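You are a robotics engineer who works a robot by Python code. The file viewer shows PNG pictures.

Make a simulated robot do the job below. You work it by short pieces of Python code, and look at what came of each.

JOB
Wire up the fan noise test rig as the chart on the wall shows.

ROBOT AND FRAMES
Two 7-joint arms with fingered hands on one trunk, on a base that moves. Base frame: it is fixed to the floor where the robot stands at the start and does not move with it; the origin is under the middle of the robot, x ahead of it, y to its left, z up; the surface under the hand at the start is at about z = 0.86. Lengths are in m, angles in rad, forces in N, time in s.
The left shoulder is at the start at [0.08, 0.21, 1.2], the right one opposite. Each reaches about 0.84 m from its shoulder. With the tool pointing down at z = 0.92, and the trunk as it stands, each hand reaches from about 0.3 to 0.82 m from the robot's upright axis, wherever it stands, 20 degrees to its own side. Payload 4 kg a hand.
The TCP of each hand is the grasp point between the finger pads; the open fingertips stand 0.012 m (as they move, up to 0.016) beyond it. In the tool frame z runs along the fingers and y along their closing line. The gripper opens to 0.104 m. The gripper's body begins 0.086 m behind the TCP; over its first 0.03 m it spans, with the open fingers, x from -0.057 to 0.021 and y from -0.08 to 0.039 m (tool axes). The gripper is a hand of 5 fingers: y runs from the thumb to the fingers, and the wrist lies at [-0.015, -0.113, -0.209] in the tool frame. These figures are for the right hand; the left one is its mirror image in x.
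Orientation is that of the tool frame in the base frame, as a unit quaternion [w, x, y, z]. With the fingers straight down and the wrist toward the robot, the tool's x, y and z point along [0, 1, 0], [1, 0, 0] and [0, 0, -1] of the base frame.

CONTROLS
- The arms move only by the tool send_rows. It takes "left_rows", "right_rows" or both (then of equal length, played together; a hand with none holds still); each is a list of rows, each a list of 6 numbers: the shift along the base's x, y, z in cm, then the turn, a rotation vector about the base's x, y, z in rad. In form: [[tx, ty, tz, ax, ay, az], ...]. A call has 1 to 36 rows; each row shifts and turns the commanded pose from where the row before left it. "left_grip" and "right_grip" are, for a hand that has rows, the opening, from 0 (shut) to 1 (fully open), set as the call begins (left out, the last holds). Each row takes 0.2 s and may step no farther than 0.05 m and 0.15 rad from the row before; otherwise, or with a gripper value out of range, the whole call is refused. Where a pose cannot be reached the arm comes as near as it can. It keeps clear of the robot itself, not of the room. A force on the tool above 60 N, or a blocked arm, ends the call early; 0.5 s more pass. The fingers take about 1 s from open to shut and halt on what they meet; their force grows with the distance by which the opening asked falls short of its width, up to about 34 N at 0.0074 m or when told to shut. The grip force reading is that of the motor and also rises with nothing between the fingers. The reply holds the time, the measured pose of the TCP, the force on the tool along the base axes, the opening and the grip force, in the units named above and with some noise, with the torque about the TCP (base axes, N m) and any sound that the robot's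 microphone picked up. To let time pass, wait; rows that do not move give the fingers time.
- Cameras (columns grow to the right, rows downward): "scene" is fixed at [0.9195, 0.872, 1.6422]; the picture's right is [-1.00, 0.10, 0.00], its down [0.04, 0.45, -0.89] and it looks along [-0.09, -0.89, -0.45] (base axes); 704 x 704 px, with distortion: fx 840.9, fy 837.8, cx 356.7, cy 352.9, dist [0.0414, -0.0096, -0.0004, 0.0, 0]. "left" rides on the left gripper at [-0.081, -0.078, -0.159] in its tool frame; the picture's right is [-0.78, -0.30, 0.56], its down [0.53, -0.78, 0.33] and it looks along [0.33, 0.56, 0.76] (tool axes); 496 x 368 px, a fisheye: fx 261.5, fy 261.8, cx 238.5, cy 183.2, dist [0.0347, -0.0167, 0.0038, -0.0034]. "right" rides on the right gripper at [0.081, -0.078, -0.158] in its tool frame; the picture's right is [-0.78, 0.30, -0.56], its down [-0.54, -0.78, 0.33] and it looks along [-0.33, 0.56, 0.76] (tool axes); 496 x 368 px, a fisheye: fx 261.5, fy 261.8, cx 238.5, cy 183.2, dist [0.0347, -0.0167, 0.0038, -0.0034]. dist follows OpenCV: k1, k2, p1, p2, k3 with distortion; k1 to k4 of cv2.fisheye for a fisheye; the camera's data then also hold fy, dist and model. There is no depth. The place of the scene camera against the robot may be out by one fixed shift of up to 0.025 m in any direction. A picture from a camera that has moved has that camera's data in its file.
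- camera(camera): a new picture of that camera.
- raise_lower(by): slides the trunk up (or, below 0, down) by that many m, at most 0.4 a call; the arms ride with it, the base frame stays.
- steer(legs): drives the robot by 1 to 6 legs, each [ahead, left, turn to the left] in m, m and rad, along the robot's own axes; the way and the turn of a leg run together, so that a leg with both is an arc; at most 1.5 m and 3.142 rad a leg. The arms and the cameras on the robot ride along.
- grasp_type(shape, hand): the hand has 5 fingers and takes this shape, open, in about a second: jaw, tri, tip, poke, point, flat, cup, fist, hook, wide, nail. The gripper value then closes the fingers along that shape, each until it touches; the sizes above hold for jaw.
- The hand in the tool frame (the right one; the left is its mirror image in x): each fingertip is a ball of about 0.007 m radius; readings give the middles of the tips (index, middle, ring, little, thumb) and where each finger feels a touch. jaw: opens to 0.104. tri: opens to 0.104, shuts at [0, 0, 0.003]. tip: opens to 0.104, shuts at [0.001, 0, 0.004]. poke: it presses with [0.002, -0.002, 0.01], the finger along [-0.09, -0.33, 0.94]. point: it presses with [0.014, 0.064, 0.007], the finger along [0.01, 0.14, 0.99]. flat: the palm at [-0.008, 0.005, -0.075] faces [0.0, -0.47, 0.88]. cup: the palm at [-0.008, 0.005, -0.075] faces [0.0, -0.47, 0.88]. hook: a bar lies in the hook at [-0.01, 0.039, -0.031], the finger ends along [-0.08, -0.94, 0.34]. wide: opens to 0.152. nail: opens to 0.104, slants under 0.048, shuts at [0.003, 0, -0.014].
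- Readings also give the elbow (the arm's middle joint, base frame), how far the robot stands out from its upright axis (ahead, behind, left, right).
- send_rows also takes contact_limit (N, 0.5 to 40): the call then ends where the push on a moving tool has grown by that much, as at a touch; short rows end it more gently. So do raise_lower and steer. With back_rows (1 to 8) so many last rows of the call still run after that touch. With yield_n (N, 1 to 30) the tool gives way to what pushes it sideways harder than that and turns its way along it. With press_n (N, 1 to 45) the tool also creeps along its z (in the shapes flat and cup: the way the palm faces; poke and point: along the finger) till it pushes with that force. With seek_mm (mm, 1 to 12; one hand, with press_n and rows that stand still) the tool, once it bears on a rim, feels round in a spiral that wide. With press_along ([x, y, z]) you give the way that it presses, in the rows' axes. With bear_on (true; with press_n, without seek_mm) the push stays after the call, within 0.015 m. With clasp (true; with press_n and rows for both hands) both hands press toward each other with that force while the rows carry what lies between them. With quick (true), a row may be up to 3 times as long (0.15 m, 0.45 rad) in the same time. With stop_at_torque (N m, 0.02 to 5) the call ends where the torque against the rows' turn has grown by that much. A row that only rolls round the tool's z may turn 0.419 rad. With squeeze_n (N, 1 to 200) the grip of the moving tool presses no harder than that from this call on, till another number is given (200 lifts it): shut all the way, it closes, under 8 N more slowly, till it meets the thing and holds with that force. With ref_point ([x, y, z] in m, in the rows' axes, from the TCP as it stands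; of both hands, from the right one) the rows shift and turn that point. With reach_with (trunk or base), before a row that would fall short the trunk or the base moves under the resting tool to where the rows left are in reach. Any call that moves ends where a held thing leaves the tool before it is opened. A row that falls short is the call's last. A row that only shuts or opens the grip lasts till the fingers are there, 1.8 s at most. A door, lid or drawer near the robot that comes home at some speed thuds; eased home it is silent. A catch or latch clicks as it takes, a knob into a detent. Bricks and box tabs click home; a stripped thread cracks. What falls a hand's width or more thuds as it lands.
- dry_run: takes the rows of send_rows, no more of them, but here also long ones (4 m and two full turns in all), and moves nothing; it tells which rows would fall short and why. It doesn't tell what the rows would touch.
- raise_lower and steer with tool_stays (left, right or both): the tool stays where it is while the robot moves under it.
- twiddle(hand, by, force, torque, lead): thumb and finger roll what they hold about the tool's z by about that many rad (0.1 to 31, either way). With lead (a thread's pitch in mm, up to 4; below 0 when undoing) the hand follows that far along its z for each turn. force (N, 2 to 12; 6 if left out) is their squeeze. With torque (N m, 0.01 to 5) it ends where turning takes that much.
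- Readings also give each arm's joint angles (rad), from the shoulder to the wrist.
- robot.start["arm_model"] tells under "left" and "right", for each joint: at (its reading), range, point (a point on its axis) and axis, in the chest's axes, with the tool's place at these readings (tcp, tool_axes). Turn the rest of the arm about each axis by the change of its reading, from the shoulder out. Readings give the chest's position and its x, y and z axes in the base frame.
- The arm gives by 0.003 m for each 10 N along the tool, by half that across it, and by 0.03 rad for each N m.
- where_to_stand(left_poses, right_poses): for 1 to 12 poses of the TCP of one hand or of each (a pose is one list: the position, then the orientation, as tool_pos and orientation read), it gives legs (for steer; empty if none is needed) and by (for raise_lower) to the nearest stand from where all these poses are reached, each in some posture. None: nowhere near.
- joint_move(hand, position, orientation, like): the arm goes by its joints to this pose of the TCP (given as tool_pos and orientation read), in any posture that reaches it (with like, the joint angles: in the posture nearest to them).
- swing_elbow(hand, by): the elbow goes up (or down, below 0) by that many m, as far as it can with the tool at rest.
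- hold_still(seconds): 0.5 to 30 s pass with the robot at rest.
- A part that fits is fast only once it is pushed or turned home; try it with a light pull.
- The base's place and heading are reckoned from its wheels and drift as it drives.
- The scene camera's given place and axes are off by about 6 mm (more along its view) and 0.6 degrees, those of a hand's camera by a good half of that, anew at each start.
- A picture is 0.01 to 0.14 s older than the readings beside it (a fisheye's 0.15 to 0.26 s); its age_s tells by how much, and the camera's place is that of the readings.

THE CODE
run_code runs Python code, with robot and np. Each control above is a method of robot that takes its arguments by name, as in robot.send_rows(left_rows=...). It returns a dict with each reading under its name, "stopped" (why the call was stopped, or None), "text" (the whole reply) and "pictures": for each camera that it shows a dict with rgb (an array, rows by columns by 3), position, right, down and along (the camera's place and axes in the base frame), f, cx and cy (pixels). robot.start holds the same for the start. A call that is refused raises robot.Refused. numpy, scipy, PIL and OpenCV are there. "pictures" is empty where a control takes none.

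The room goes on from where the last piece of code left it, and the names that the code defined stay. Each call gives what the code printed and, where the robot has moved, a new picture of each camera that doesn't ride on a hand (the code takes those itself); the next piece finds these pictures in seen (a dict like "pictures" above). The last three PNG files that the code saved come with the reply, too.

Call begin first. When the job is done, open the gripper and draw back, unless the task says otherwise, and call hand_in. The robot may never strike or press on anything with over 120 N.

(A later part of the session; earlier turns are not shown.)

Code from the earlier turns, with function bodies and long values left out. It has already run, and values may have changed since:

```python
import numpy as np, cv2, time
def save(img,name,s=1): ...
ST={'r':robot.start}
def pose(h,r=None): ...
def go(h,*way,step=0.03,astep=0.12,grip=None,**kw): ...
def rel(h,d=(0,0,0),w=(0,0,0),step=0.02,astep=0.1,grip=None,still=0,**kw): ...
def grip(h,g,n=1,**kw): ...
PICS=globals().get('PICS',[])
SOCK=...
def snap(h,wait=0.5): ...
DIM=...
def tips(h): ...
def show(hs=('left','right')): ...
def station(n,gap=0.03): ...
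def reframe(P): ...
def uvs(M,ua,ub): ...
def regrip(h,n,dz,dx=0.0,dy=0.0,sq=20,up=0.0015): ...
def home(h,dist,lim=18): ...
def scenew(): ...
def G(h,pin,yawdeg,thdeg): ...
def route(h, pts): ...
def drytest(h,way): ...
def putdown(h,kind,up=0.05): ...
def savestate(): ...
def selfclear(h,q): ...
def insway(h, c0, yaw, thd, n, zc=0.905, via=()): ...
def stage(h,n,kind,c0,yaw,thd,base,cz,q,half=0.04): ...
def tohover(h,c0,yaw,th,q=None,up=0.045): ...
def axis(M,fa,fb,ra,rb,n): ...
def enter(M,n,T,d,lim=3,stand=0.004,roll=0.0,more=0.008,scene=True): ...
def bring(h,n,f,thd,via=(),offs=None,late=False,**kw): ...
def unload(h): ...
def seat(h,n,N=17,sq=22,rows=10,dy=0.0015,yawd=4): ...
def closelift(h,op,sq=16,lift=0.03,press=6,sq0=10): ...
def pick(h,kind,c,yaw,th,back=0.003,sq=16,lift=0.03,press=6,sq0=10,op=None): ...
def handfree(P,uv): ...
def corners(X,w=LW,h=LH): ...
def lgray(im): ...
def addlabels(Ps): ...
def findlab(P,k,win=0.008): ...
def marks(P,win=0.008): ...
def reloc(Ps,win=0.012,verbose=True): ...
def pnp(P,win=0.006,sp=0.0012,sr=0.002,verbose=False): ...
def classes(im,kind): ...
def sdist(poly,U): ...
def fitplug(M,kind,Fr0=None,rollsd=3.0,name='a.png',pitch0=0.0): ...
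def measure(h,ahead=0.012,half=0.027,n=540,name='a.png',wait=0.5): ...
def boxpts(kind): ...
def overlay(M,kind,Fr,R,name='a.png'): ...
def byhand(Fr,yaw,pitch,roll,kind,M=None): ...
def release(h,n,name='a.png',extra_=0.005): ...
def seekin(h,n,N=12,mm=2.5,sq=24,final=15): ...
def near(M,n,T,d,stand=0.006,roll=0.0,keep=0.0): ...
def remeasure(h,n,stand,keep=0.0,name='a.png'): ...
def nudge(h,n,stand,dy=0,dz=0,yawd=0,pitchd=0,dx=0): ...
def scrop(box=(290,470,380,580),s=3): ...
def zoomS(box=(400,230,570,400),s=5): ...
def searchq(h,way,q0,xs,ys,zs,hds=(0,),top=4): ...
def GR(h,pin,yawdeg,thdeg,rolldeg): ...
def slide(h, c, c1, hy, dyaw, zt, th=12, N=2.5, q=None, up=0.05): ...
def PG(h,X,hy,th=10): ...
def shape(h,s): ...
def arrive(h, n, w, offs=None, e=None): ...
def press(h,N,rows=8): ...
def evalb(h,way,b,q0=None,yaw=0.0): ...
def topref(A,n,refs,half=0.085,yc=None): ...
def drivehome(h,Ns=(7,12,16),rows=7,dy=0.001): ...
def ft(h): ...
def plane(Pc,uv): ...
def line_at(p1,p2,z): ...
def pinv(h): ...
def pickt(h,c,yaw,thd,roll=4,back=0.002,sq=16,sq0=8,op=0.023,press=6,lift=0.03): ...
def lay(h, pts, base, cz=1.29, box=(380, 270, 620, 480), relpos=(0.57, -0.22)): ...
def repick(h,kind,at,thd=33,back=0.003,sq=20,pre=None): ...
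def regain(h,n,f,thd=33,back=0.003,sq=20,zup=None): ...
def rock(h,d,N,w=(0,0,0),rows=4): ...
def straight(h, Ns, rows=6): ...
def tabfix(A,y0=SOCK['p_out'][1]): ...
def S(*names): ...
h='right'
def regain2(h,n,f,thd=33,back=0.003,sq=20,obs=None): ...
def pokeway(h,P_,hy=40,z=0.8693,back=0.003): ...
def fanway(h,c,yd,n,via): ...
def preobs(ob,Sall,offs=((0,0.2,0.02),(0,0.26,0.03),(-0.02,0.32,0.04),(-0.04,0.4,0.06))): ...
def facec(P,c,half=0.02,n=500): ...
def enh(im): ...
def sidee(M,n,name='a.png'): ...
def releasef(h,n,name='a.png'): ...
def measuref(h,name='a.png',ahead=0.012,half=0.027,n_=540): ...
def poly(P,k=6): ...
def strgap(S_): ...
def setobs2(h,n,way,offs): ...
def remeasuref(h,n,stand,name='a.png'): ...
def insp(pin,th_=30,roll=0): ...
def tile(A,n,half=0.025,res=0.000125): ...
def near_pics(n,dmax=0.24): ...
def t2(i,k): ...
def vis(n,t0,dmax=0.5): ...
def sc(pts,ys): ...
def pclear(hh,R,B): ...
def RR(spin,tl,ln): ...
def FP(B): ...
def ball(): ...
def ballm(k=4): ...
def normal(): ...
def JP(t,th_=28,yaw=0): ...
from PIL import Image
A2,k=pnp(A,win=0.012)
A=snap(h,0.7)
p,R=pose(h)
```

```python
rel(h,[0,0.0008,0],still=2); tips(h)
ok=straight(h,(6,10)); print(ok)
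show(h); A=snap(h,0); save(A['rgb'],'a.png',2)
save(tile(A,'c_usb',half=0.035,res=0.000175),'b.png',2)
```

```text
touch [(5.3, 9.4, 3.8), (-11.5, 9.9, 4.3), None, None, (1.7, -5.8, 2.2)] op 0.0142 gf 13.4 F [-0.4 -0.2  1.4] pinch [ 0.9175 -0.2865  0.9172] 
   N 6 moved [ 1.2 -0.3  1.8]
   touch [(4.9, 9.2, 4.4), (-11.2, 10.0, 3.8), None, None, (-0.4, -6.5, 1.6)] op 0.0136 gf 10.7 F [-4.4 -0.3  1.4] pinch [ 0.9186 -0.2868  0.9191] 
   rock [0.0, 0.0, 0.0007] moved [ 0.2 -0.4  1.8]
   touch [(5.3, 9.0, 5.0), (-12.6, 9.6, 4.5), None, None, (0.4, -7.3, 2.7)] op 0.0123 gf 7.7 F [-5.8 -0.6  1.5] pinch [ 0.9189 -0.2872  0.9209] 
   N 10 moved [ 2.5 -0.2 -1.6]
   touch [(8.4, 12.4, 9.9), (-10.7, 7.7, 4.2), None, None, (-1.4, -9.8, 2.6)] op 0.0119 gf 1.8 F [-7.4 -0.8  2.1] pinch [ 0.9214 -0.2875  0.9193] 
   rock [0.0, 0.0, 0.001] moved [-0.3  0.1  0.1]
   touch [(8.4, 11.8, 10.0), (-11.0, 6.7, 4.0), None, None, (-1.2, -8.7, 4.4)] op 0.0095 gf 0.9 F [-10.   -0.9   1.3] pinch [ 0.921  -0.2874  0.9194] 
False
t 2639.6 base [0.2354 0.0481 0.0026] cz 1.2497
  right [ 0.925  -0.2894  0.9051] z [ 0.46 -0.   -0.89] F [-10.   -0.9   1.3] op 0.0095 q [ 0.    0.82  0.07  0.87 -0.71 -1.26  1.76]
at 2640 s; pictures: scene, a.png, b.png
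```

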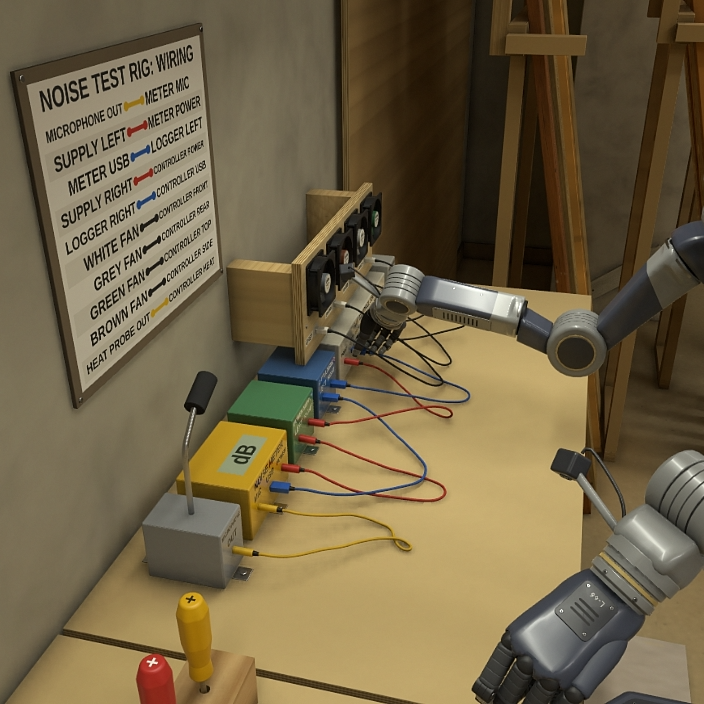

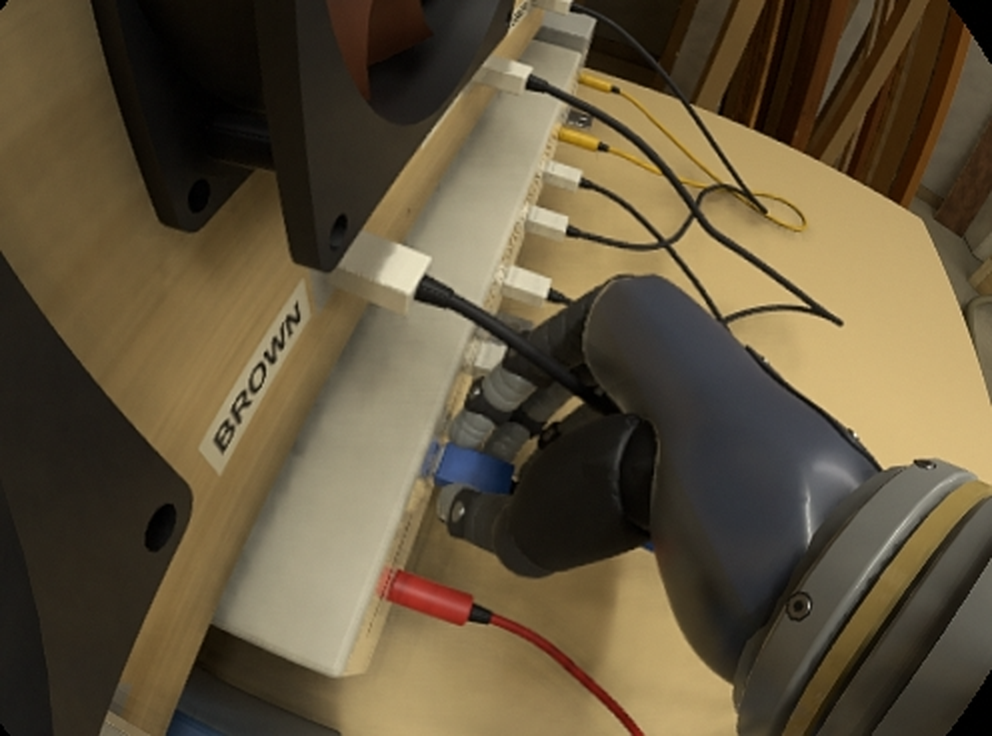

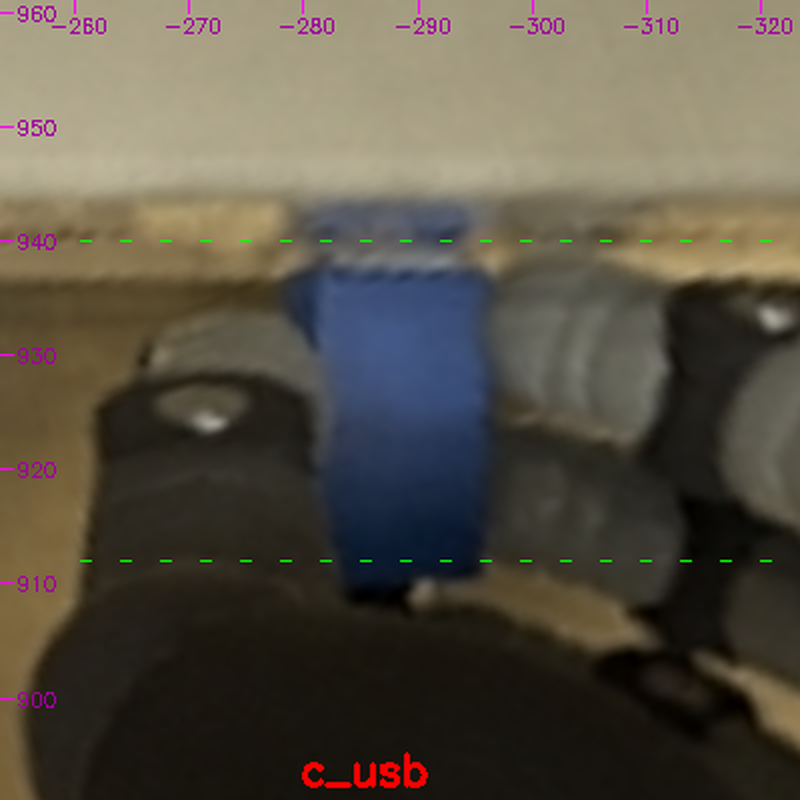

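```python
def crop(A,box=(190,190,290,270),s=9):
    return np.array(Image.fromarray(A['rgb']).crop(box).resize(((box[2]-box[0])*s,(box[3]-box[1])*s),Image.BICUBIC))
c0=crop(PICS[-3]); c1=crop(PICS[-2]); c2=crop(PICS[-1])
save(np.hstack([c1,c2]),'a.png'); save(c0,'b.png')
print(ft(h)); p,R=pose(h); print([np.round(p+R@np.array(t),4) for t in ST['r'][h+'_fingertips']]); print(ST['r']['text'])
```

```text
[[6.0, 13.3, 4.9], [-10.9, 12.8, 4.2], [-26.8, 9.0, -0.1], [-43.2, 8.3, -12.0], [-1.8, -14.7, 4.4]]
[array([ 0.9324, -0.3028,  0.9035]), array([ 0.9171, -0.302 ,  0.8963]), array([ 0.9011, -0.298 ,  0.8928]), array([ 0.8811, -0.2971,  0.8958]), array([ 0.9256, -0.2747,  0.9004])]
time_s: 2639.6
left_tool_pos: [0.7093, 0.3971, 1.041]
left_orientation: [0.162, 0.417, 0.894, 0.019]
left_contact_force: [0.4, 0.8, -0.3]
left_mean force: [0.12, -0.04, 0.28]
left_moment: [-0.01, 0.01, -0.08]
left_opening: 0.0215
left_grip_force: 0.1
left_shape: nail
left_fingertips: [[-0.0016, 0.0176, -0.0144], [0.0095, -0.0031, -0.0472], [0.0251, -0.0072, -0.0549], [0.0363, -0.0073, -0.061], [-0.0014, -0.0186, -0.0152]]
left_joint angles: [1.56, 0.436, -0.496, 2.094, 0.442, -1.602, 0.272]
left_elbow: [0.4011, 0.2651, 0.9716]
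right_tool_pos: [0.8201, -0.539, 0.9053]
right_orientation: [0.032, 0.962, -0.138, 0.235]
right_contact_force: [-10.5, 1.8, 0.4]
right_mean force: [-9.88, 1.83, 1.28]
right_moment: [0.0, 0.06, -0.15]
right_opening: 0.0095
right_grip_force: 0.9
right_shape: jaw
right_fingertips: [[0.006, 0.0133, 0.0049], [-0.0109, 0.0128, 0.0042], [-0.0268, 0.009, -0.0001], [-0.0432, 0.0083, -0.012], [-0.0018, -0.0147, 0.0044]]
right_touch: [[0.0084, 0.0118, 0.01], [-0.011, 0.0067, 0.004], -, -, [-0.0012, -0.0087, 0.0044]]
right_joint angles: [0.005, 0.819, 0.073, 0.871, -0.712, -1.257, 1.756]
right_elbow: [0.4685, -0.3019, 1.0305]
right joints allow a turn about the tool's z of: [0.873, -3.142]
trunk travel left (down, up): [-0.625, 0.215]
robot x, y, heading: [0.2463, -0.0289, -0.269]
stands out: [0.706, 0.27, 0.586, 0.396]
chest position: [0.2488, -0.0242, 1.2497]
chest axes: [[0.9638, -0.2667, -0.0006], [0.2667, 0.9638, -0.0005], [0.0007, 0.0003, 1.0]]
at 2640 s; pictures: a.png, b.png
```

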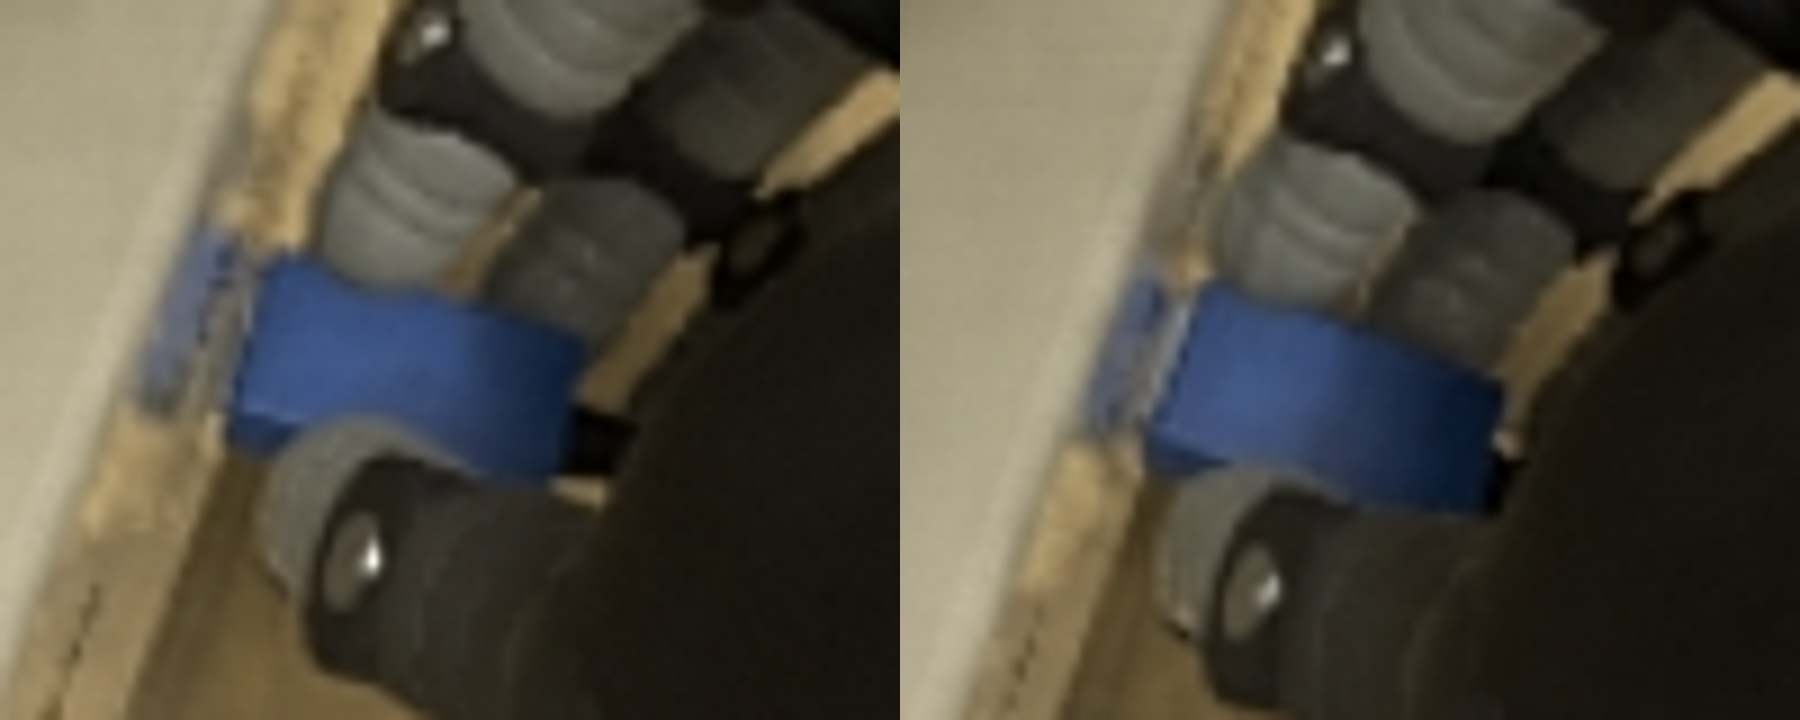

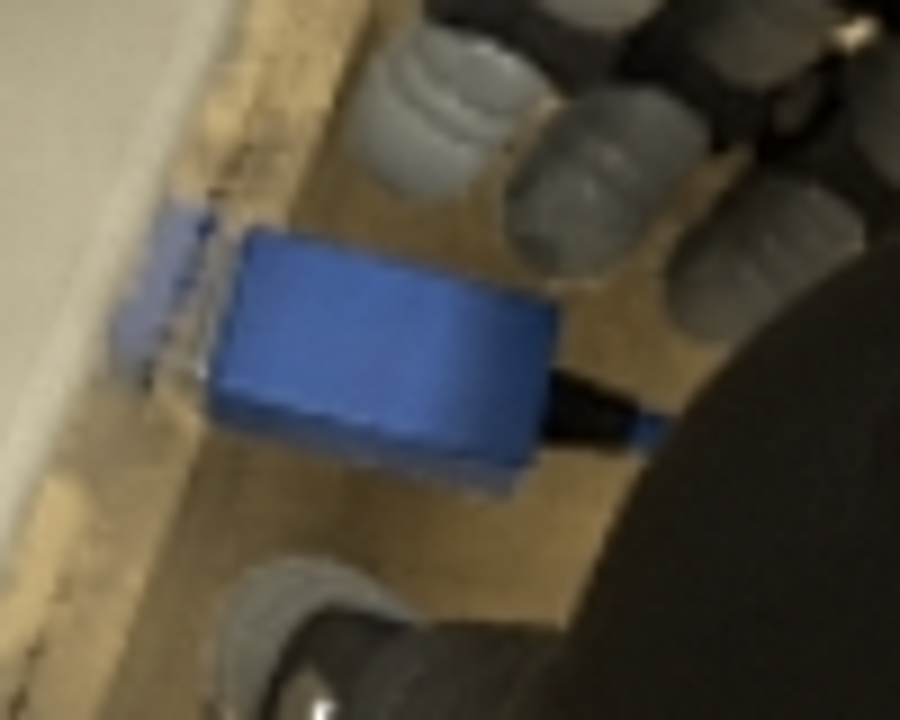

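```python
unload(h); tips(h)
r=grip(h,0.026/0.104,n=2); tips(h)
r=go(h,JP((0.9195,-0.2885,0.9035)),step=0.003,contact_limit=2.5); 
show(h); A=snap(h,0.7); save(crop(A),'a.png')
p,R=pose(h); print([np.round(p+R@np.array(t),4) for t in ST['r'][h+'_fingertips']])
save(tile(A,'c_usb',half=0.035,res=0.000175),'b.png',2)
```

```text
touch [(5.9, 8.8, 5.9), (-10.9, 6.4, 4.3), None, None, (0.2, -7.7, 3.9)] op 0.0089 gf 0.8 F [ 0.6 -1.6  0.7] pinch [ 0.9199 -0.2865  0.921 ] 
   touch None op 0.0223 gf 0.1 F [-0.  -0.7 -0.1] pinch [ 0.9194 -0.2863  0.9211] 
t 2642.9 base [0.2354 0.0481 0.0026] cz 1.2494
  right [ 0.9186 -0.2895  0.9033] z [ 0.47  0.   -0.88] F [ 0.2 -0.3  0.1] op 0.0223 q [ 0.    0.78  0.08  0.93 -0.7  -1.26  1.74]
[array([ 0.9257, -0.3096,  0.9021]), array([ 0.9108, -0.3098,  0.8947]), array([ 0.8945, -0.3102,  0.8907]), array([ 0.8749, -0.3111,  0.8935]), array([ 0.9204, -0.269 ,  0.9006])]
at 2644 s; pictures: scene, a.png, b.png
```

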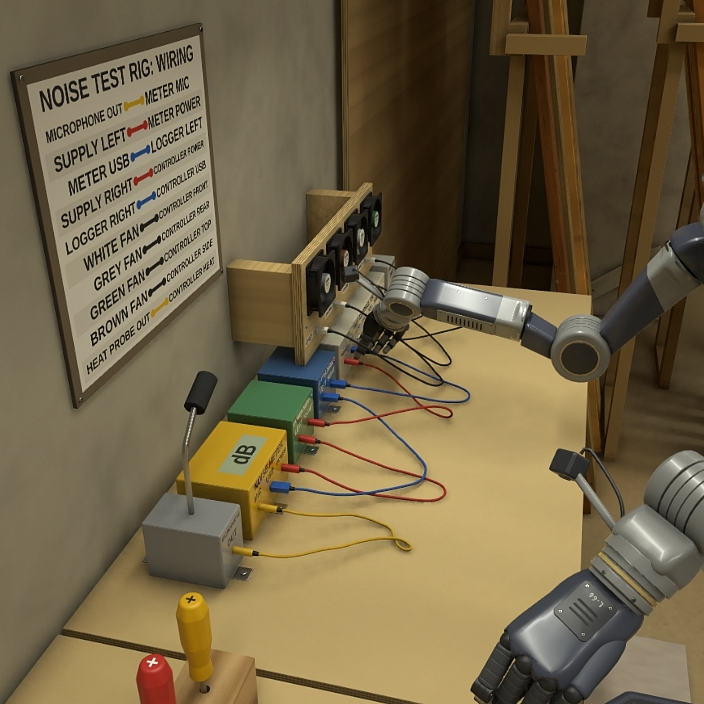

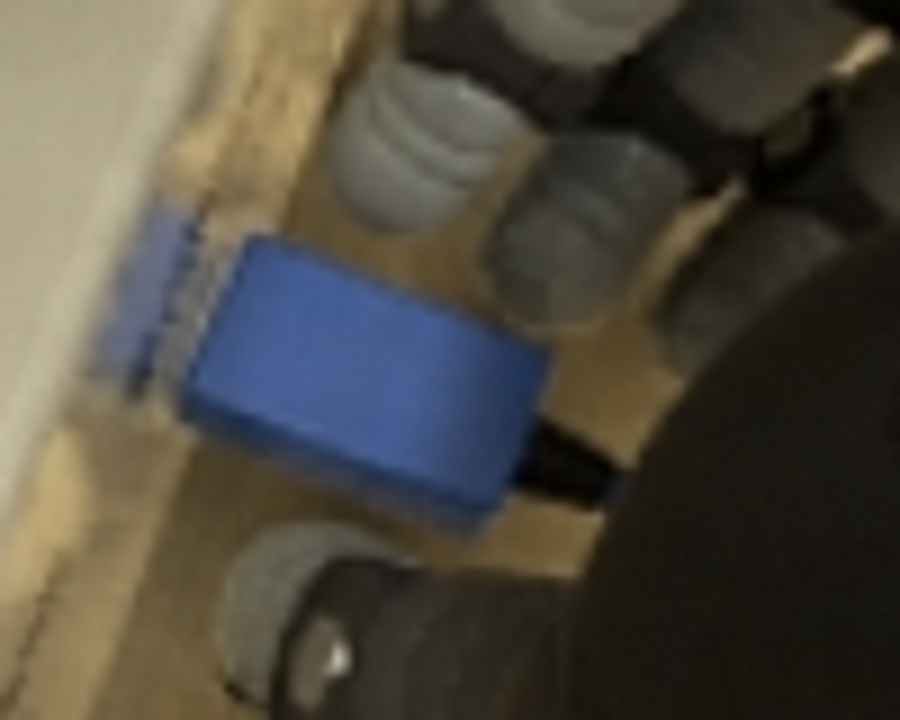

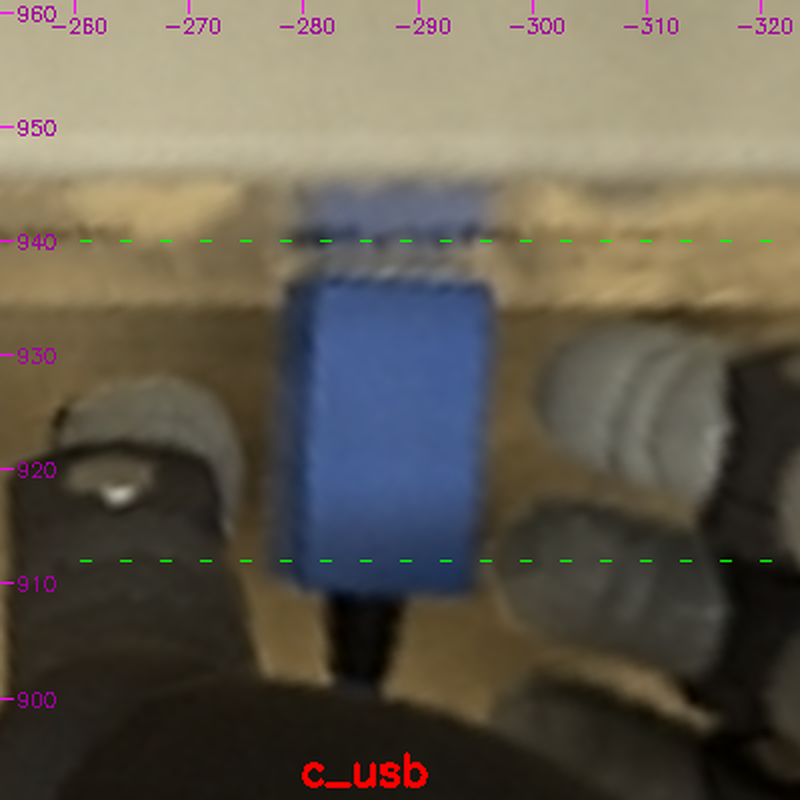

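```python
r=go(h,JP((0.9198,-0.2878,0.9045)),step=0.003); 
r=grip(h,0.019/0.104,n=2,squeeze_n=28); tips(h)
r=grip(h,0.0,n=5,squeeze_n=28); tips(h)
r=grip(h,0.0,n=3); tips(h)
show(h); A=snap(h,0); save(crop(A),'a.png')
p,R=pose(h); print([np.round(p+R@np.array(t),4) for t in ST['r'][h+'_fingertips']])
save(tile(A,'c_usb',half=0.035,res=0.000175),'b.png',2)
```

```text
touch [(6.3, 10.5, 4.3), (-10.9, 11.2, 2.5), None, None, (-0.1, -4.8, 0.9)] op 0.0192 gf 7.9 F [0.1 0.4 0. ] pinch [ 0.9153 -0.2847  0.9178] 
   touch [(6.1, 10.9, 4.2), (-11.5, 12.1, 3.0), None, None, (0.0, -4.3, 2.5)] op 0.0138 gf 28.1 F [0.1 0.3 0.8] pinch [ 0.9159 -0.285   0.9191] 
   touch [(4.9, 11.4, 6.0), (-11.3, 11.3, 3.2), None, None, (0.0, -3.9, 2.0)] op 0.0138 gf 28.1 F [-0.2  0.1  1.9] pinch [ 0.9159 -0.285   0.919 ] 
t 2646.9 base [0.2354 0.0481 0.0026] cz 1.2506
  right [ 0.92   -0.2871  0.9048] z [ 0.47 -0.01 -0.88] F [-0.2  0.1  1.9] op 0.0138 q [ 0.    0.78  0.07  0.93 -0.71 -1.25  1.74]
[array([ 0.9279, -0.3023,  0.9055]), array([ 0.9129, -0.3031,  0.8965]), array([ 0.8963, -0.2984,  0.8923]), array([ 0.8758, -0.2996,  0.8954]), array([ 0.9205, -0.2782,  0.904 ])]
at 2647 s; pictures: scene, a.png, b.png
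```

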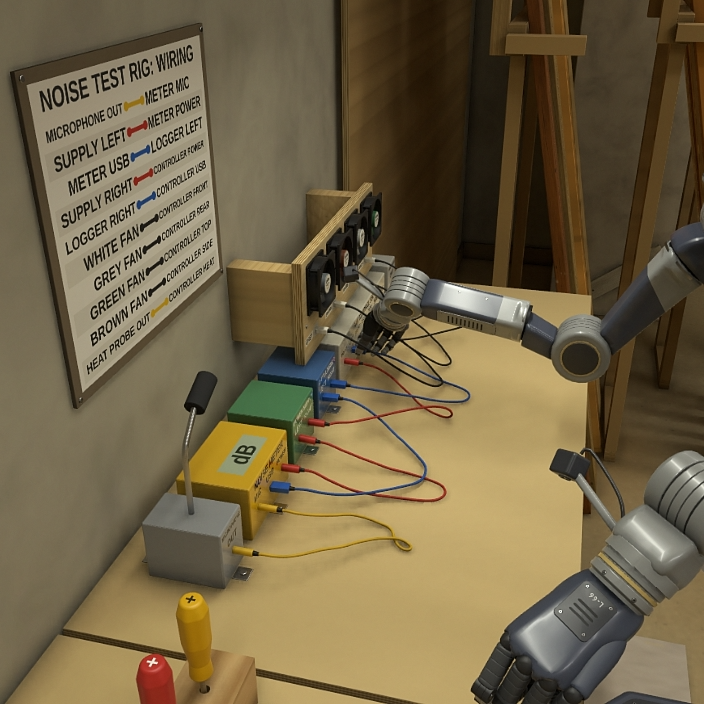

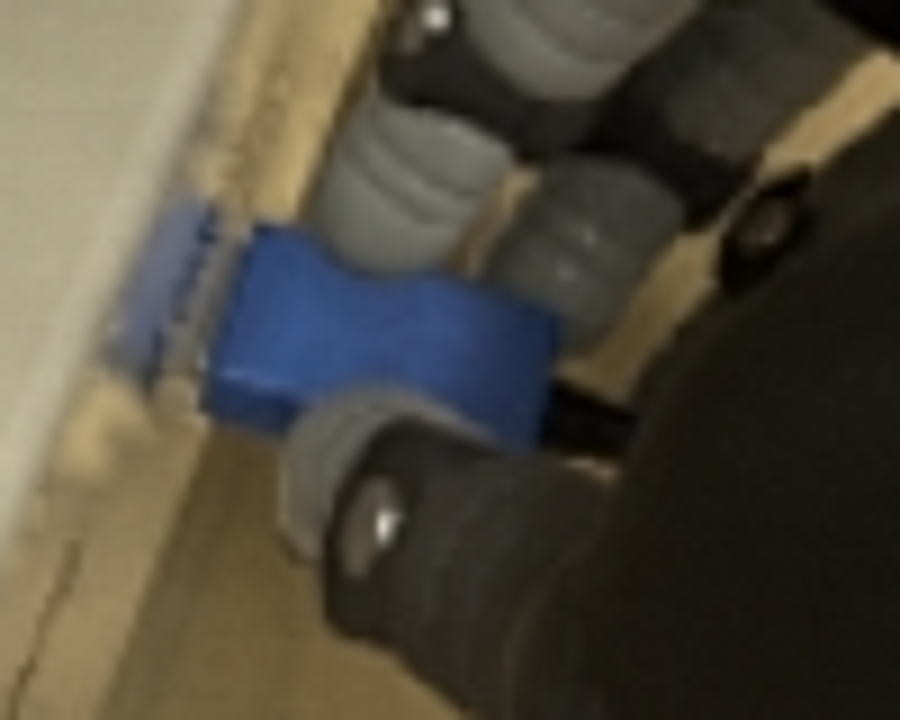

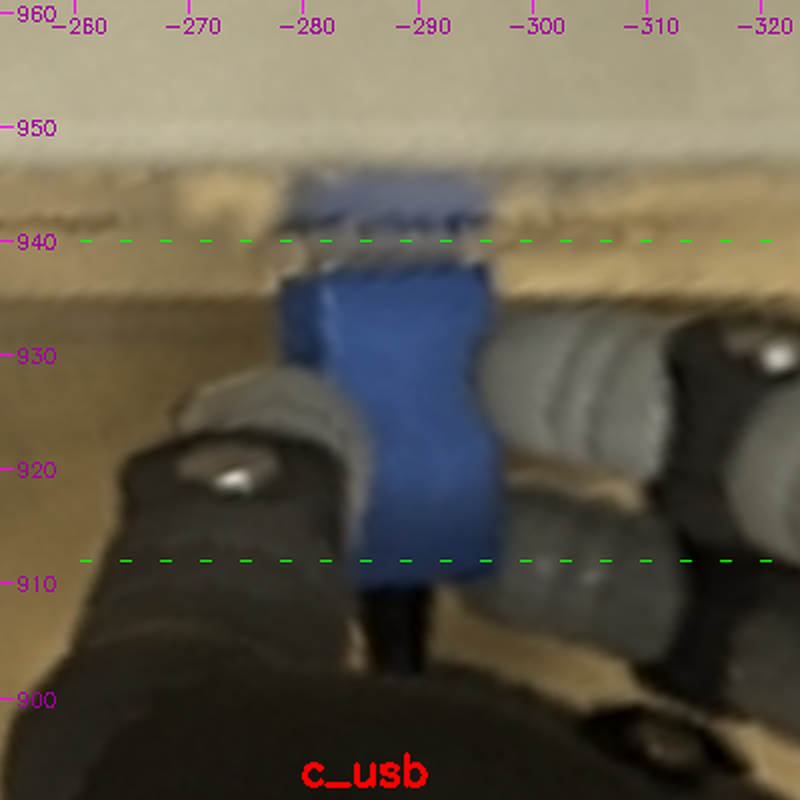

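```python
ok=press(h,8,6); A=snap(h,0); c1=crop(A)
if not ok: ok=press(h,12,6)
A=snap(h,0); c2=crop(A); print(ok); show(h)
save(np.hstack([c1,c2]),'a.png')
p,R=pose(h); print([np.round(p+R@np.array(t),4) for t in ST['r'][h+'_fingertips']])
save(tile(A,'c_usb',half=0.035,res=0.000175),'b.png',2)
```

```text
N 8 moved [ 1.2 -1.4  1.6]
   touch [(5.3, 11.2, 5.1), (-10.9, 12.4, 3.6), None, None, (0.1, -4.0, 2.5)] op 0.0137 gf 27.9 F [-5.9  0.4  2.7] pinch [ 0.9171 -0.2864  0.9206] 
   N 12 moved [2.9 1.1 0.2]
   touch [(2.8, 11.2, 5.8), (-12.7, 12.1, 3.2), (-22.5, 6.8, -1.9), None, (-1.8, -4.0, 2.2)] op 0.0129 gf 28.0 F [-9.8  0.2  4.2] pinch [ 0.92   -0.2854  0.9208] 
False
t 2649.8 base [0.2354 0.0481 0.0026] cz 1.2508
  right [ 0.9241 -0.2876  0.9066] z [ 0.46 -0.01 -0.89] F [-9.8  0.2  4.2] op 0.0129 q [ 0.    0.8   0.07  0.89 -0.72 -1.25  1.75]
[array([ 0.9294, -0.3028,  0.9056]), array([ 0.917 , -0.3047,  0.8979]), array([ 0.899 , -0.299 ,  0.8929]), array([ 0.8805, -0.2977,  0.8974]), array([ 0.923 , -0.2797,  0.905 ])]
at 2650 s; pictures: scene, a.png, b.png
```

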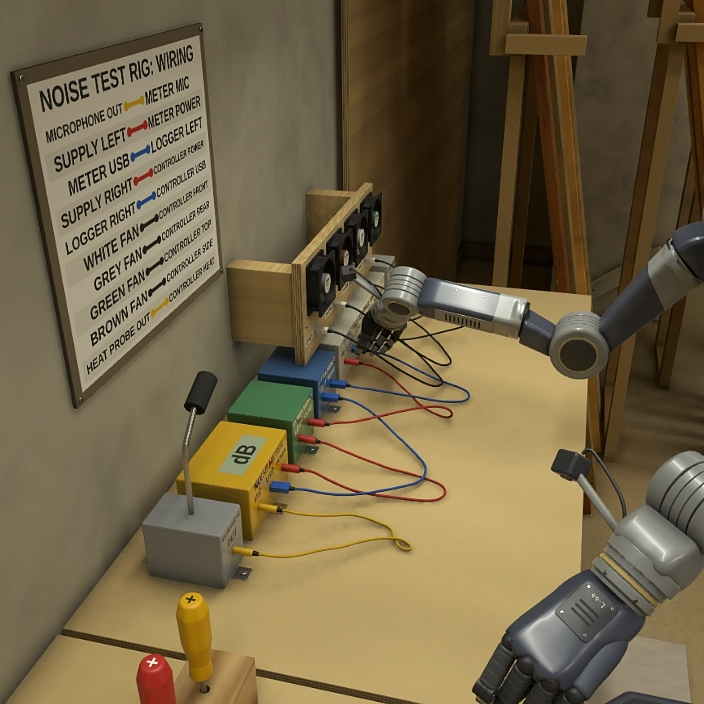

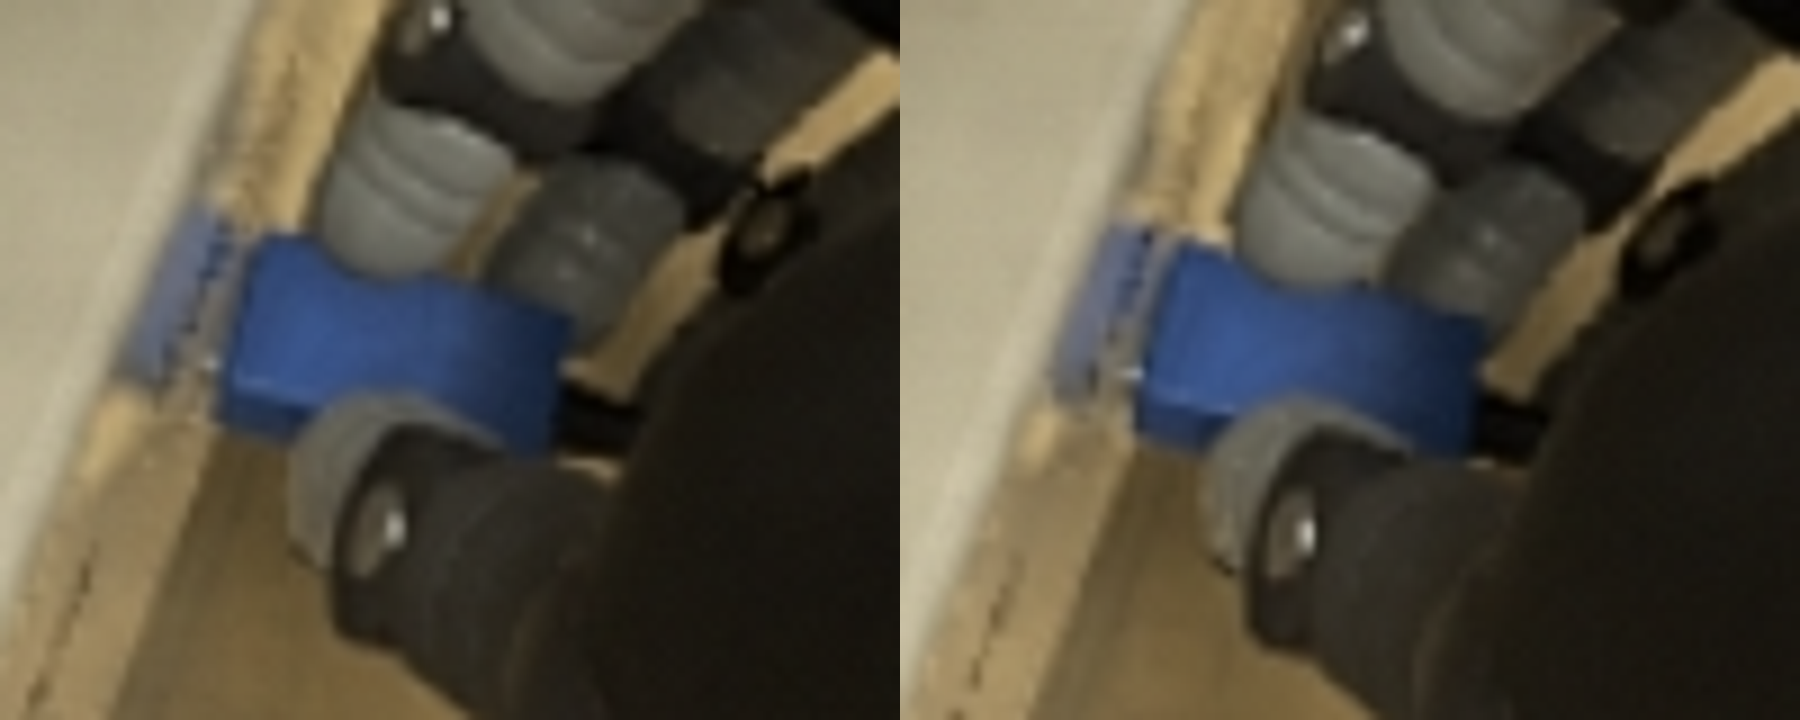

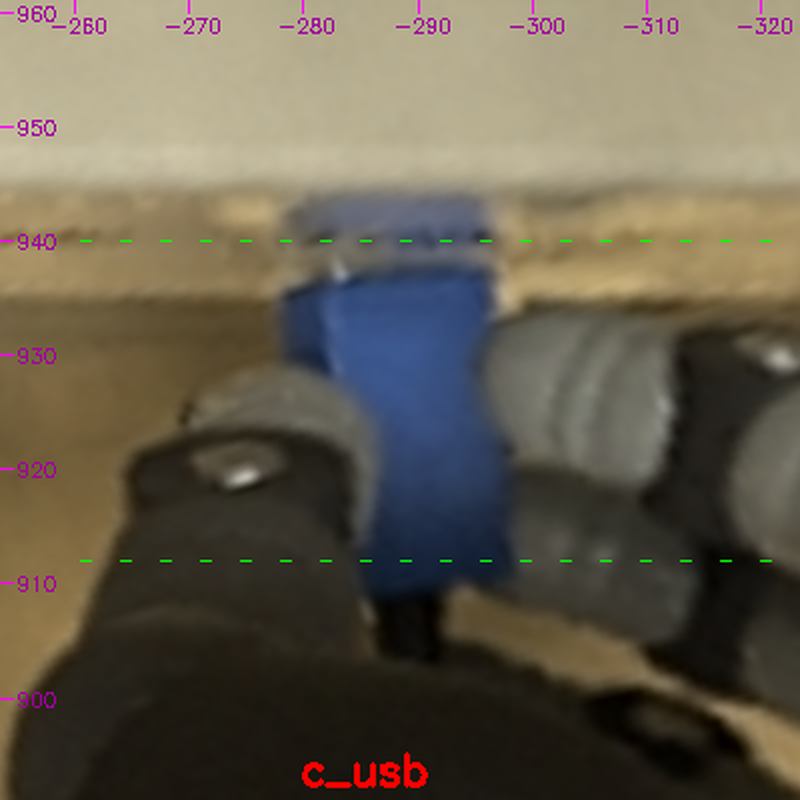

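```python
def cands(n,dmax=0.33):
    out=[]
    for P in PICS:
        if 'hand' not in P: continue
        d=np.linalg.norm(np.array(P['position'])-SOCK[n])
        if d<dmax: out.append((P['id'],P['hand'],round(P['r']['time_s']),round(d,3),P['r'][P['hand']+'_opening']))
    return out
print(list(SOCK.keys()))
for n in ['c_usb','l_right']:
    print(n,cands(n,0.27))
```

```text
(138, 'left', 716, np.float64(0.202), 0.0106), (140, 'left', 721, np.float64(0.184), 0.0113), (142, 'left', 725, np.float64(0.174), 0.0106), (144, 'left', 740, np.float64(0.176), 0.0071), (145, 'left', 751, np.float64(0.212), 0.027), (147, 'left', 761, np.float64(0.184), 0.009), (149, 'left', 763, np.float64(0.174), 0.009), (151, 'left', 767, np.float64(0.173), 0.0091), (153, 'left', 772, np.float64(0.172), 0.0088), (154, 'left', 780, np.float64(0.25), 0.0234), (169, 'right', 1016, np.float64(0.207), 0.0094), (171, 'right', 1024, np.float64(0.191), 0.0094), (173, 'right', 1026, np.float64(0.184), 0.0094), (175, 'right', 1028, np.float64(0.184), 0.0094), (177, 'right', 1030, np.float64(0.183), 0.0084), (179, 'right', 1034, np.float64(0.184), 0.0086), (181, 'right', 1036, np.float64(0.184), 0.0086), (183, 'right', 1040, np.float64(0.181), 0.0089), (184, 'right', 1046, np.float64(0.258), 0.0218), (190, 'left', 1093, np.float64(0.2), 0.0058), (191, 'right', 1100, np.float64(0.263), 0.0218), (192, 'left', 1100, np.float64(0.198), 0.0058), (193, 'right', 1102, np.float64(0.263), 0.0218), (194, 'left', 1102, np.float64(0.199), 0.0063), (195, 'left', 1103, np.float64(0.199), 0.0063), (196, 'right', 1103, np.float64(0.263), 0.0218), (197, 'left', 1103, np.float64(0.199), 0.0064), (198, 'right', 1103, np.float64(0.263), 0.0218), (199, 'right', 1104, np.float64(0.263), 0.0218), (200, 'left', 1104, np.float64(0.203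), 0.0064), (201, 'right', 1107, np.float64(0.263), 0.0218), (202, 'left', 1107, np.float64(0.203), 0.0053), (203, 'right', 1109, np.float64(0.263), 0.0218), (204, 'left', 1109, np.float64(0.202), 0.0049), (205, 'right', 1112, np.float64(0.264), 0.0218), (206, 'left', 1112, np.float64(0.202), 0.0045), (207, 'right', 1115, np.float64(0.263), 0.0218), (208, 'left', 1115, np.float64(0.204), 0.0044), (209, 'right', 1120, np.float64(0.263), 0.0218), (210, 'left', 1120, np.float64(0.178), 0.0214), (211, 'right', 1124, np.float64(0.263), 0.0218), (212, 'left', 1124, np.float64(0.18), 0.0052), (213, 'left', 1133, np.float64(0.18), 0.0064), (214, 'left', 1138, np.float64(0.252), 0.0055), (216, 'left', 1141, np.float64(0.241), 0.0055), (218, 'left', 1143, np.float64(0.238), 0.0055), (220, 'left', 1147, np.float64(0.235), 0.0055), (222, 'left', 1153, np.float64(0.233), 0.0072), (226, 'left', 1193, np.float64(0.201), 0.0052), (227, 'right', 1199, np.float64(0.261), 0.0218), (228, 'left', 1199, np.float64(0.196), 0.0052), (229, 'right', 1201, np.float64(0.261), 0.0218), (230, 'left', 1201, np.float64(0.194), 0.0052), (231, 'right', 1202, np.float64(0.261), 0.0218), (232, 'left', 1202, np.float64(0.197), 0.0052), (233, 'right', 1205, np.float64(0.262), 0.0218), (234, 'left', 1205, np.float64(0.197), 0.0044), (235, 'right', 1210, np.float64(0.261), 0.0218), (236, 'left', 1210, np.float64(0.196), 0.0039), (237, 'right', 1218, np.float64(0.262), 0.0218), (238, 'left', 1218, np.float64(0.177), 0.0048), (239, 'left', 1227, np.float64(0.247), 0.0191), (240, 'right', 1227, np.float64(0.263), 0.0218), (242, 'right', 1262, np.float64(0.21), 0.0096), (244, 'right', 1269, np.float64(0.193), 0.0095), (246, 'right', 1271, np.float64(0.188), 0.0095), (248, 'right', 1273, np.float64(0.188), 0.0095),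 (250, 'right', 1275, np.float64(0.188), 0.0093), (252, 'right', 1280, np.float64(0.187), 0.0087), (253, 'right', 1288, np.float64(0.263), 0.0219), (272, 'left', 1509, np.float64(0.154), 0.0214), (275, 'left', 1527, np.float64(0.154), 0.0214), (277, 'left', 1529, np.float64(0.154), 0.0214), (279, 'left', 1530, np.float64(0.153), 0.0214), (281, 'left', 1532, np.float64(0.154), 0.0214), (283, 'left', 1534, np.float64(0.154), 0.0214), (285, 'left', 1537, np.float64(0.154), 0.0214), (287, 'left', 1540, np.float64(0.154), 0.0214), (289, 'left', 1542, np.float64(0.153), 0.0214), (291, 'left', 1544, np.float64(0.153), 0.0214), (293, 'left', 1548, np.float64(0.153), 0.0214), (295, 'left', 1550, np.float64(0.153), 0.0214), (298, 'left', 1555, np.float64(0.153), 0.0214), (304, 'left', 1627, np.float64(0.187), 0.0214), (306, 'left', 1629, np.float64(0.187), 0.0214), (308, 'left', 1633, np.float64(0.188), 0.0214), (310, 'left', 1636, np.float64(0.187), 0.0214), (312, 'left', 1644, np.float64(0.187), 0.0214), (315, 'left', 1665, np.float64(0.148), 0.0214), (317, 'left', 1666, np.float64(0.148), 0.0214), (319, 'left', 1668, np.float64(0.148), 0.0214), (321, 'left', 1671, np.float64(0.148), 0.0214), (323, 'left', 1680, np.float64(0.148), 0.0214), (326, 'left', 1685, np.float64(0.147), 0.0214), (333, 'left', 1743, np.float64(0.238), 0.0214), (335, 'left', 1746, np.float64(0.237), 0.0214), (336, 'left', 1748, np.float64(0.237), 0.0214), (338, 'left', 1750, np.float64(0.237), 0.0214), (340, 'left', 1754, np.float64(0.237), 0.0214), (342, 'left', 1759, np.float64(0.237), 0.0214), (348, 'left', 1834, np.float64(0.17), 0.0214), (350, 'left', 1837, np.float64(0.18), 0.0214), (352, 'left', 1840, np.float64(0.18), 0.0214), (354, 'left', 1848, np.float64(0.181), 0.0214), (357, 'left', 1853, np.float64(0.18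), 0.0214), (362, 'right', 1956, np.float64(0.268), 0.0086), (363, 'left', 1962, np.float64(0.204), 0.0214), (364, 'right', 1962, np.float64(0.242), 0.0086), (365, 'right', 1972, np.float64(0.248), 0.0262), (366, 'left', 1983, np.float64(0.203), 0.0214), (367, 'right', 1983, np.float64(0.244), 0.0072), (368, 'left', 1984, np.float64(0.203), 0.0214), (369, 'right', 1984, np.float64(0.237), 0.0072), (370, 'left', 1988, np.float64(0.204), 0.0214), (371, 'right', 1988, np.float64(0.237), 0.0068), (372, 'left', 1994, np.float64(0.204), 0.0214), (373, 'right', 1994, np.float64(0.233), 0.0069), (375, 'left', 1999, np.float64(0.204), 0.0214), (382, 'right', 2157, np.float64(0.247), 0.0091), (383, 'right', 2164, np.float64(0.248), 0.0259), (384, 'right', 2173, np.float64(0.223), 0.0089), (385, 'left', 2179, np.float64(0.241), 0.0215), (386, 'right', 2179, np.float64(0.212), 0.009), (387, 'left', 2183, np.float64(0.241), 0.0215), (388, 'right', 2183, np.float64(0.208), 0.009), (389, 'left', 2186, np.float64(0.241), 0.0215), (390, 'right', 2186, np.float64(0.207), 0.009), (391, 'left', 2190, np.float64(0.24), 0.0215), (392, 'right', 2190, np.float64(0.205), 0.0082), (393, 'left', 2197, np.float64(0.24), 0.0215), (394, 'right', 2197, np.float64(0.204), 0.008), (398, 'left', 2241, np.float64(0.142), 0.0215), (400, 'left', 2243, np.float64(0.142), 0.0215), (402, 'left', 2248, np.float64(0.142), 0.0215), (404, 'left', 2253, np.float64(0.143), 0.0215), (407, 'left', 2260, np.float64(0.142), 0.0215), (412, 'right', 2299, np.float64(0.265), 0.0074), (414, 'right', 2302, np.float64(0.265), 0.0074), (416, 'right', 2306, np.float64(0.266), 0.007), (423, 'left', 2366, np.float64(0.212), 0.0215), (425, 'left', 2368, np.float64(0.212), 0.0215), (427, 'left', 2369, np.float64(0.213), 0.0215), (429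, 'left', 2373, np.float64(0.213), 0.0215), (432, 'left', 2386, np.float64(0.213), 0.0215), (438, 'left', 2454, np.float64(0.216), 0.0215), (440, 'left', 2456, np.float64(0.216), 0.0215), (441, 'right', 2456, np.float64(0.27), 0.0066), (442, 'left', 2460, np.float64(0.216), 0.0215), (445, 'left', 2475, np.float64(0.216), 0.0215), (467, 'right', 2562, np.float64(0.238), 0.0222), (468, 'right', 2567, np.float64(0.213), 0.0099), (469, 'right', 2574, np.float64(0.21), 0.0101), (470, 'right', 2582, np.float64(0.234), 0.0214), (475, 'right', 2597, np.float64(0.239), 0.0957), (476, 'right', 2604, np.float64(0.198), 0.0957), (477, 'right', 2609, np.float64(0.193), 0.0), (478, 'right', 2613, np.float64(0.248), 0.0), (482, 'right', 2625, np.float64(0.235), 0.0413), (483, 'right', 2627, np.float64(0.215), 0.0354), (484, 'right', 2629, np.float64(0.195), 0.0354), (485, 'right', 2633, np.float64(0.195), 0.0142), (486, 'right', 2640, np.float64(0.196), 0.0095), (487, 'right', 2644, np.float64(0.194), 0.0223), (488, 'right', 2647, np.float64(0.194), 0.0138), (489, 'right', 2648, np.float64(0.195), 0.0137), (490, 'right', 2650, np.float64(0.195), 0.0129)]
at 2650 s; pictures: none, as the robot has not moved
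```

```python
ims=[]
for i,n in [(250,'c_usb'),(252,'c_usb'),(253,'c_usb'),(487,'c_usb'),(469,'l_left'),(470,'l_left'),(470,'l_right'),(483,'c_usb')]:
    im=tile(PICS[i],n); cv2.putText(im,str(i),(5,390),0,0.7,(255,0,0),2); ims.append(im)
save(np.vstack([np.hstack(ims[:4]),np.hstack(ims[4:])]),'a.png')
print(DIM)
```

```text
{'jack': {'L': 0.028, 'W': 0.01, 'H': 0.01, 'T': 0.014}, 'bar': {'L': 0.0285, 'W': 0.012, 'H': 0.012, 'T': 0.009}, 'usb': {'L': 0.028, 'W': 0.016, 'H': 0.008, 'T': 0.009}, 'fan': {'L': 0.022, 'W': 0.014, 'H': 0.009, 'T': 0.008}}
at 2650 s; pictures: a.png
```

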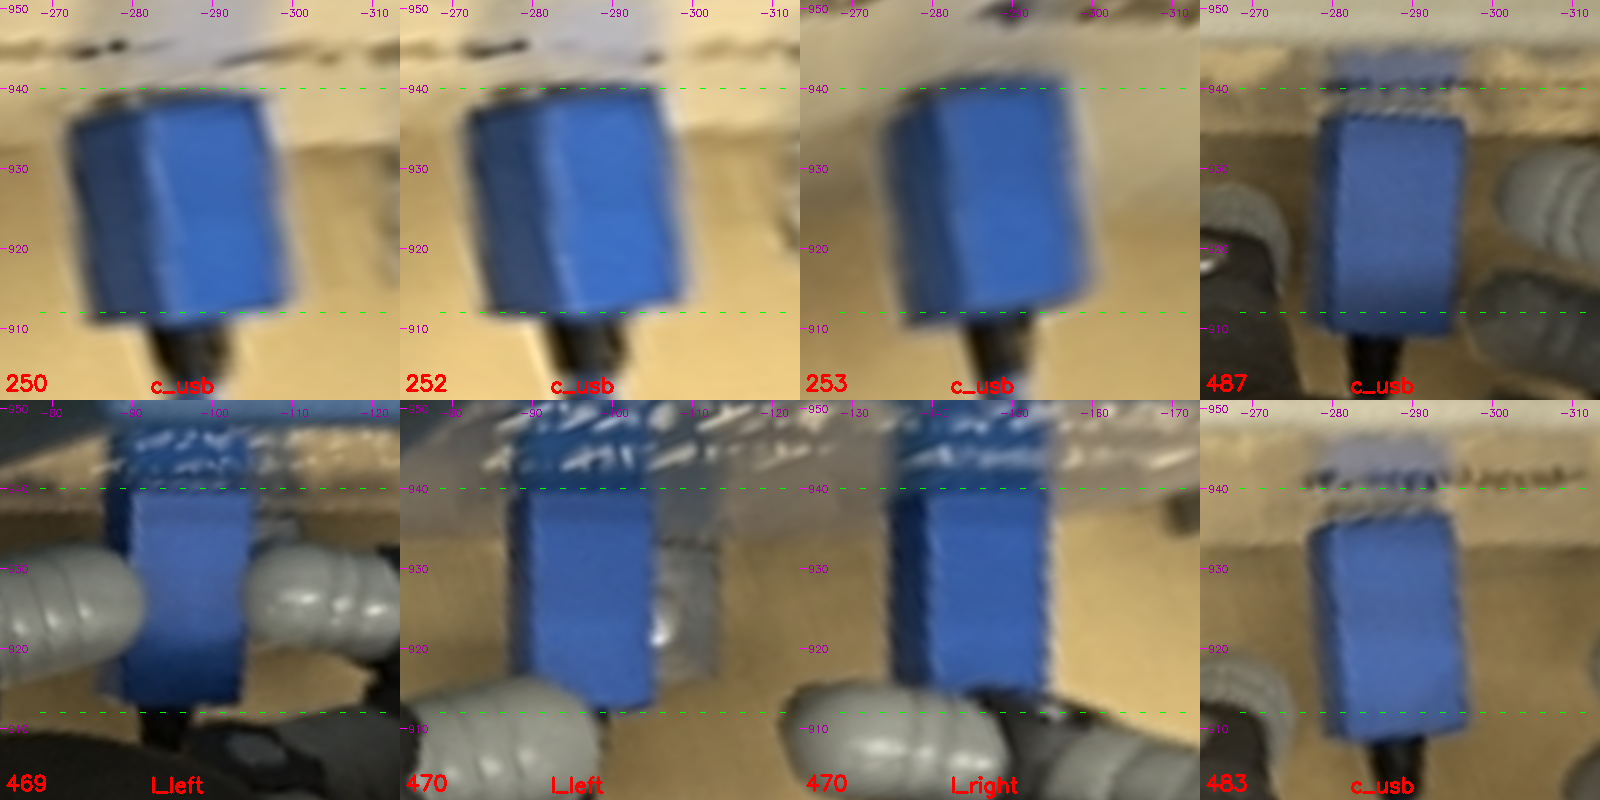

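```python
unload(h); tips(h)
r=grip(h,0.026/0.104,n=3); tips(h)
r=go(h,JP((0.9205,-0.2878,0.902)),step=0.003,contact_limit=2.5); 
A0=snap(h,0.5)
r=grip(h,0.019/0.104,n=2,squeeze_n=26); tips(h)
r=grip(h,0.0,n=7,squeeze_n=26); tips(h)
def tw():
    p,R=pose(h); T=[p+R@np.array(t) for t in ST['r'][h+'_fingertips']]; print('   idx',T[0].round(4),'mid',T[1].round(4),'thumb',T[4].round(4),'tcp',p.round(4),'yc %.4f'%(((T[0][1]+T[1][1])/2+T[4][1])/2))
tw(); A=snap(h,0); save(np.hstack([crop(A0),crop(A)]),'a.png')
save(np.hstack([tile(A0,'c_usb'),tile(A,'c_usb')]),'b.png',2)
```

```text
touch [(3.2, 11.8, 6.0), (-11.6, 12.8, 2.5), None, None, (-1.3, -3.9, 1.9)] op 0.0127 gf 27.7 F [ 0.1 -1.   4. ] pinch [ 0.9176 -0.2849  0.9204] 
   touch None op 0.0264 gf 0.1 F [ 0.3 -0.1  0.9] pinch [ 0.9169 -0.2856  0.9188] 
   touch [(6.1, 11.1, 3.2), (-11.2, 9.9, 3.2), None, None, (-0.4, -5.4, 0.9)] op 0.019 gf 3.8 F [0.1 0.3 0.1] pinch [ 0.9156 -0.285   0.9164] 
   touch [(6.6, 11.2, 3.7), (-10.5, 11.6, 3.6), None, None, (0.9, -5.2, 2.9)] op 0.0128 gf 26.4 F [-0.9  0.4  0.5] pinch [ 0.9157 -0.2843  0.9161] 
   idx [ 0.9264 -0.301   0.9002] mid [ 0.9124 -0.3015  0.8925] thumb [ 0.9212 -0.2762  0.901 ] tcp [ 0.9199 -0.2863  0.9019] yc -0.2887
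at 2656 s; pictures: scene, a.png, b.png
```

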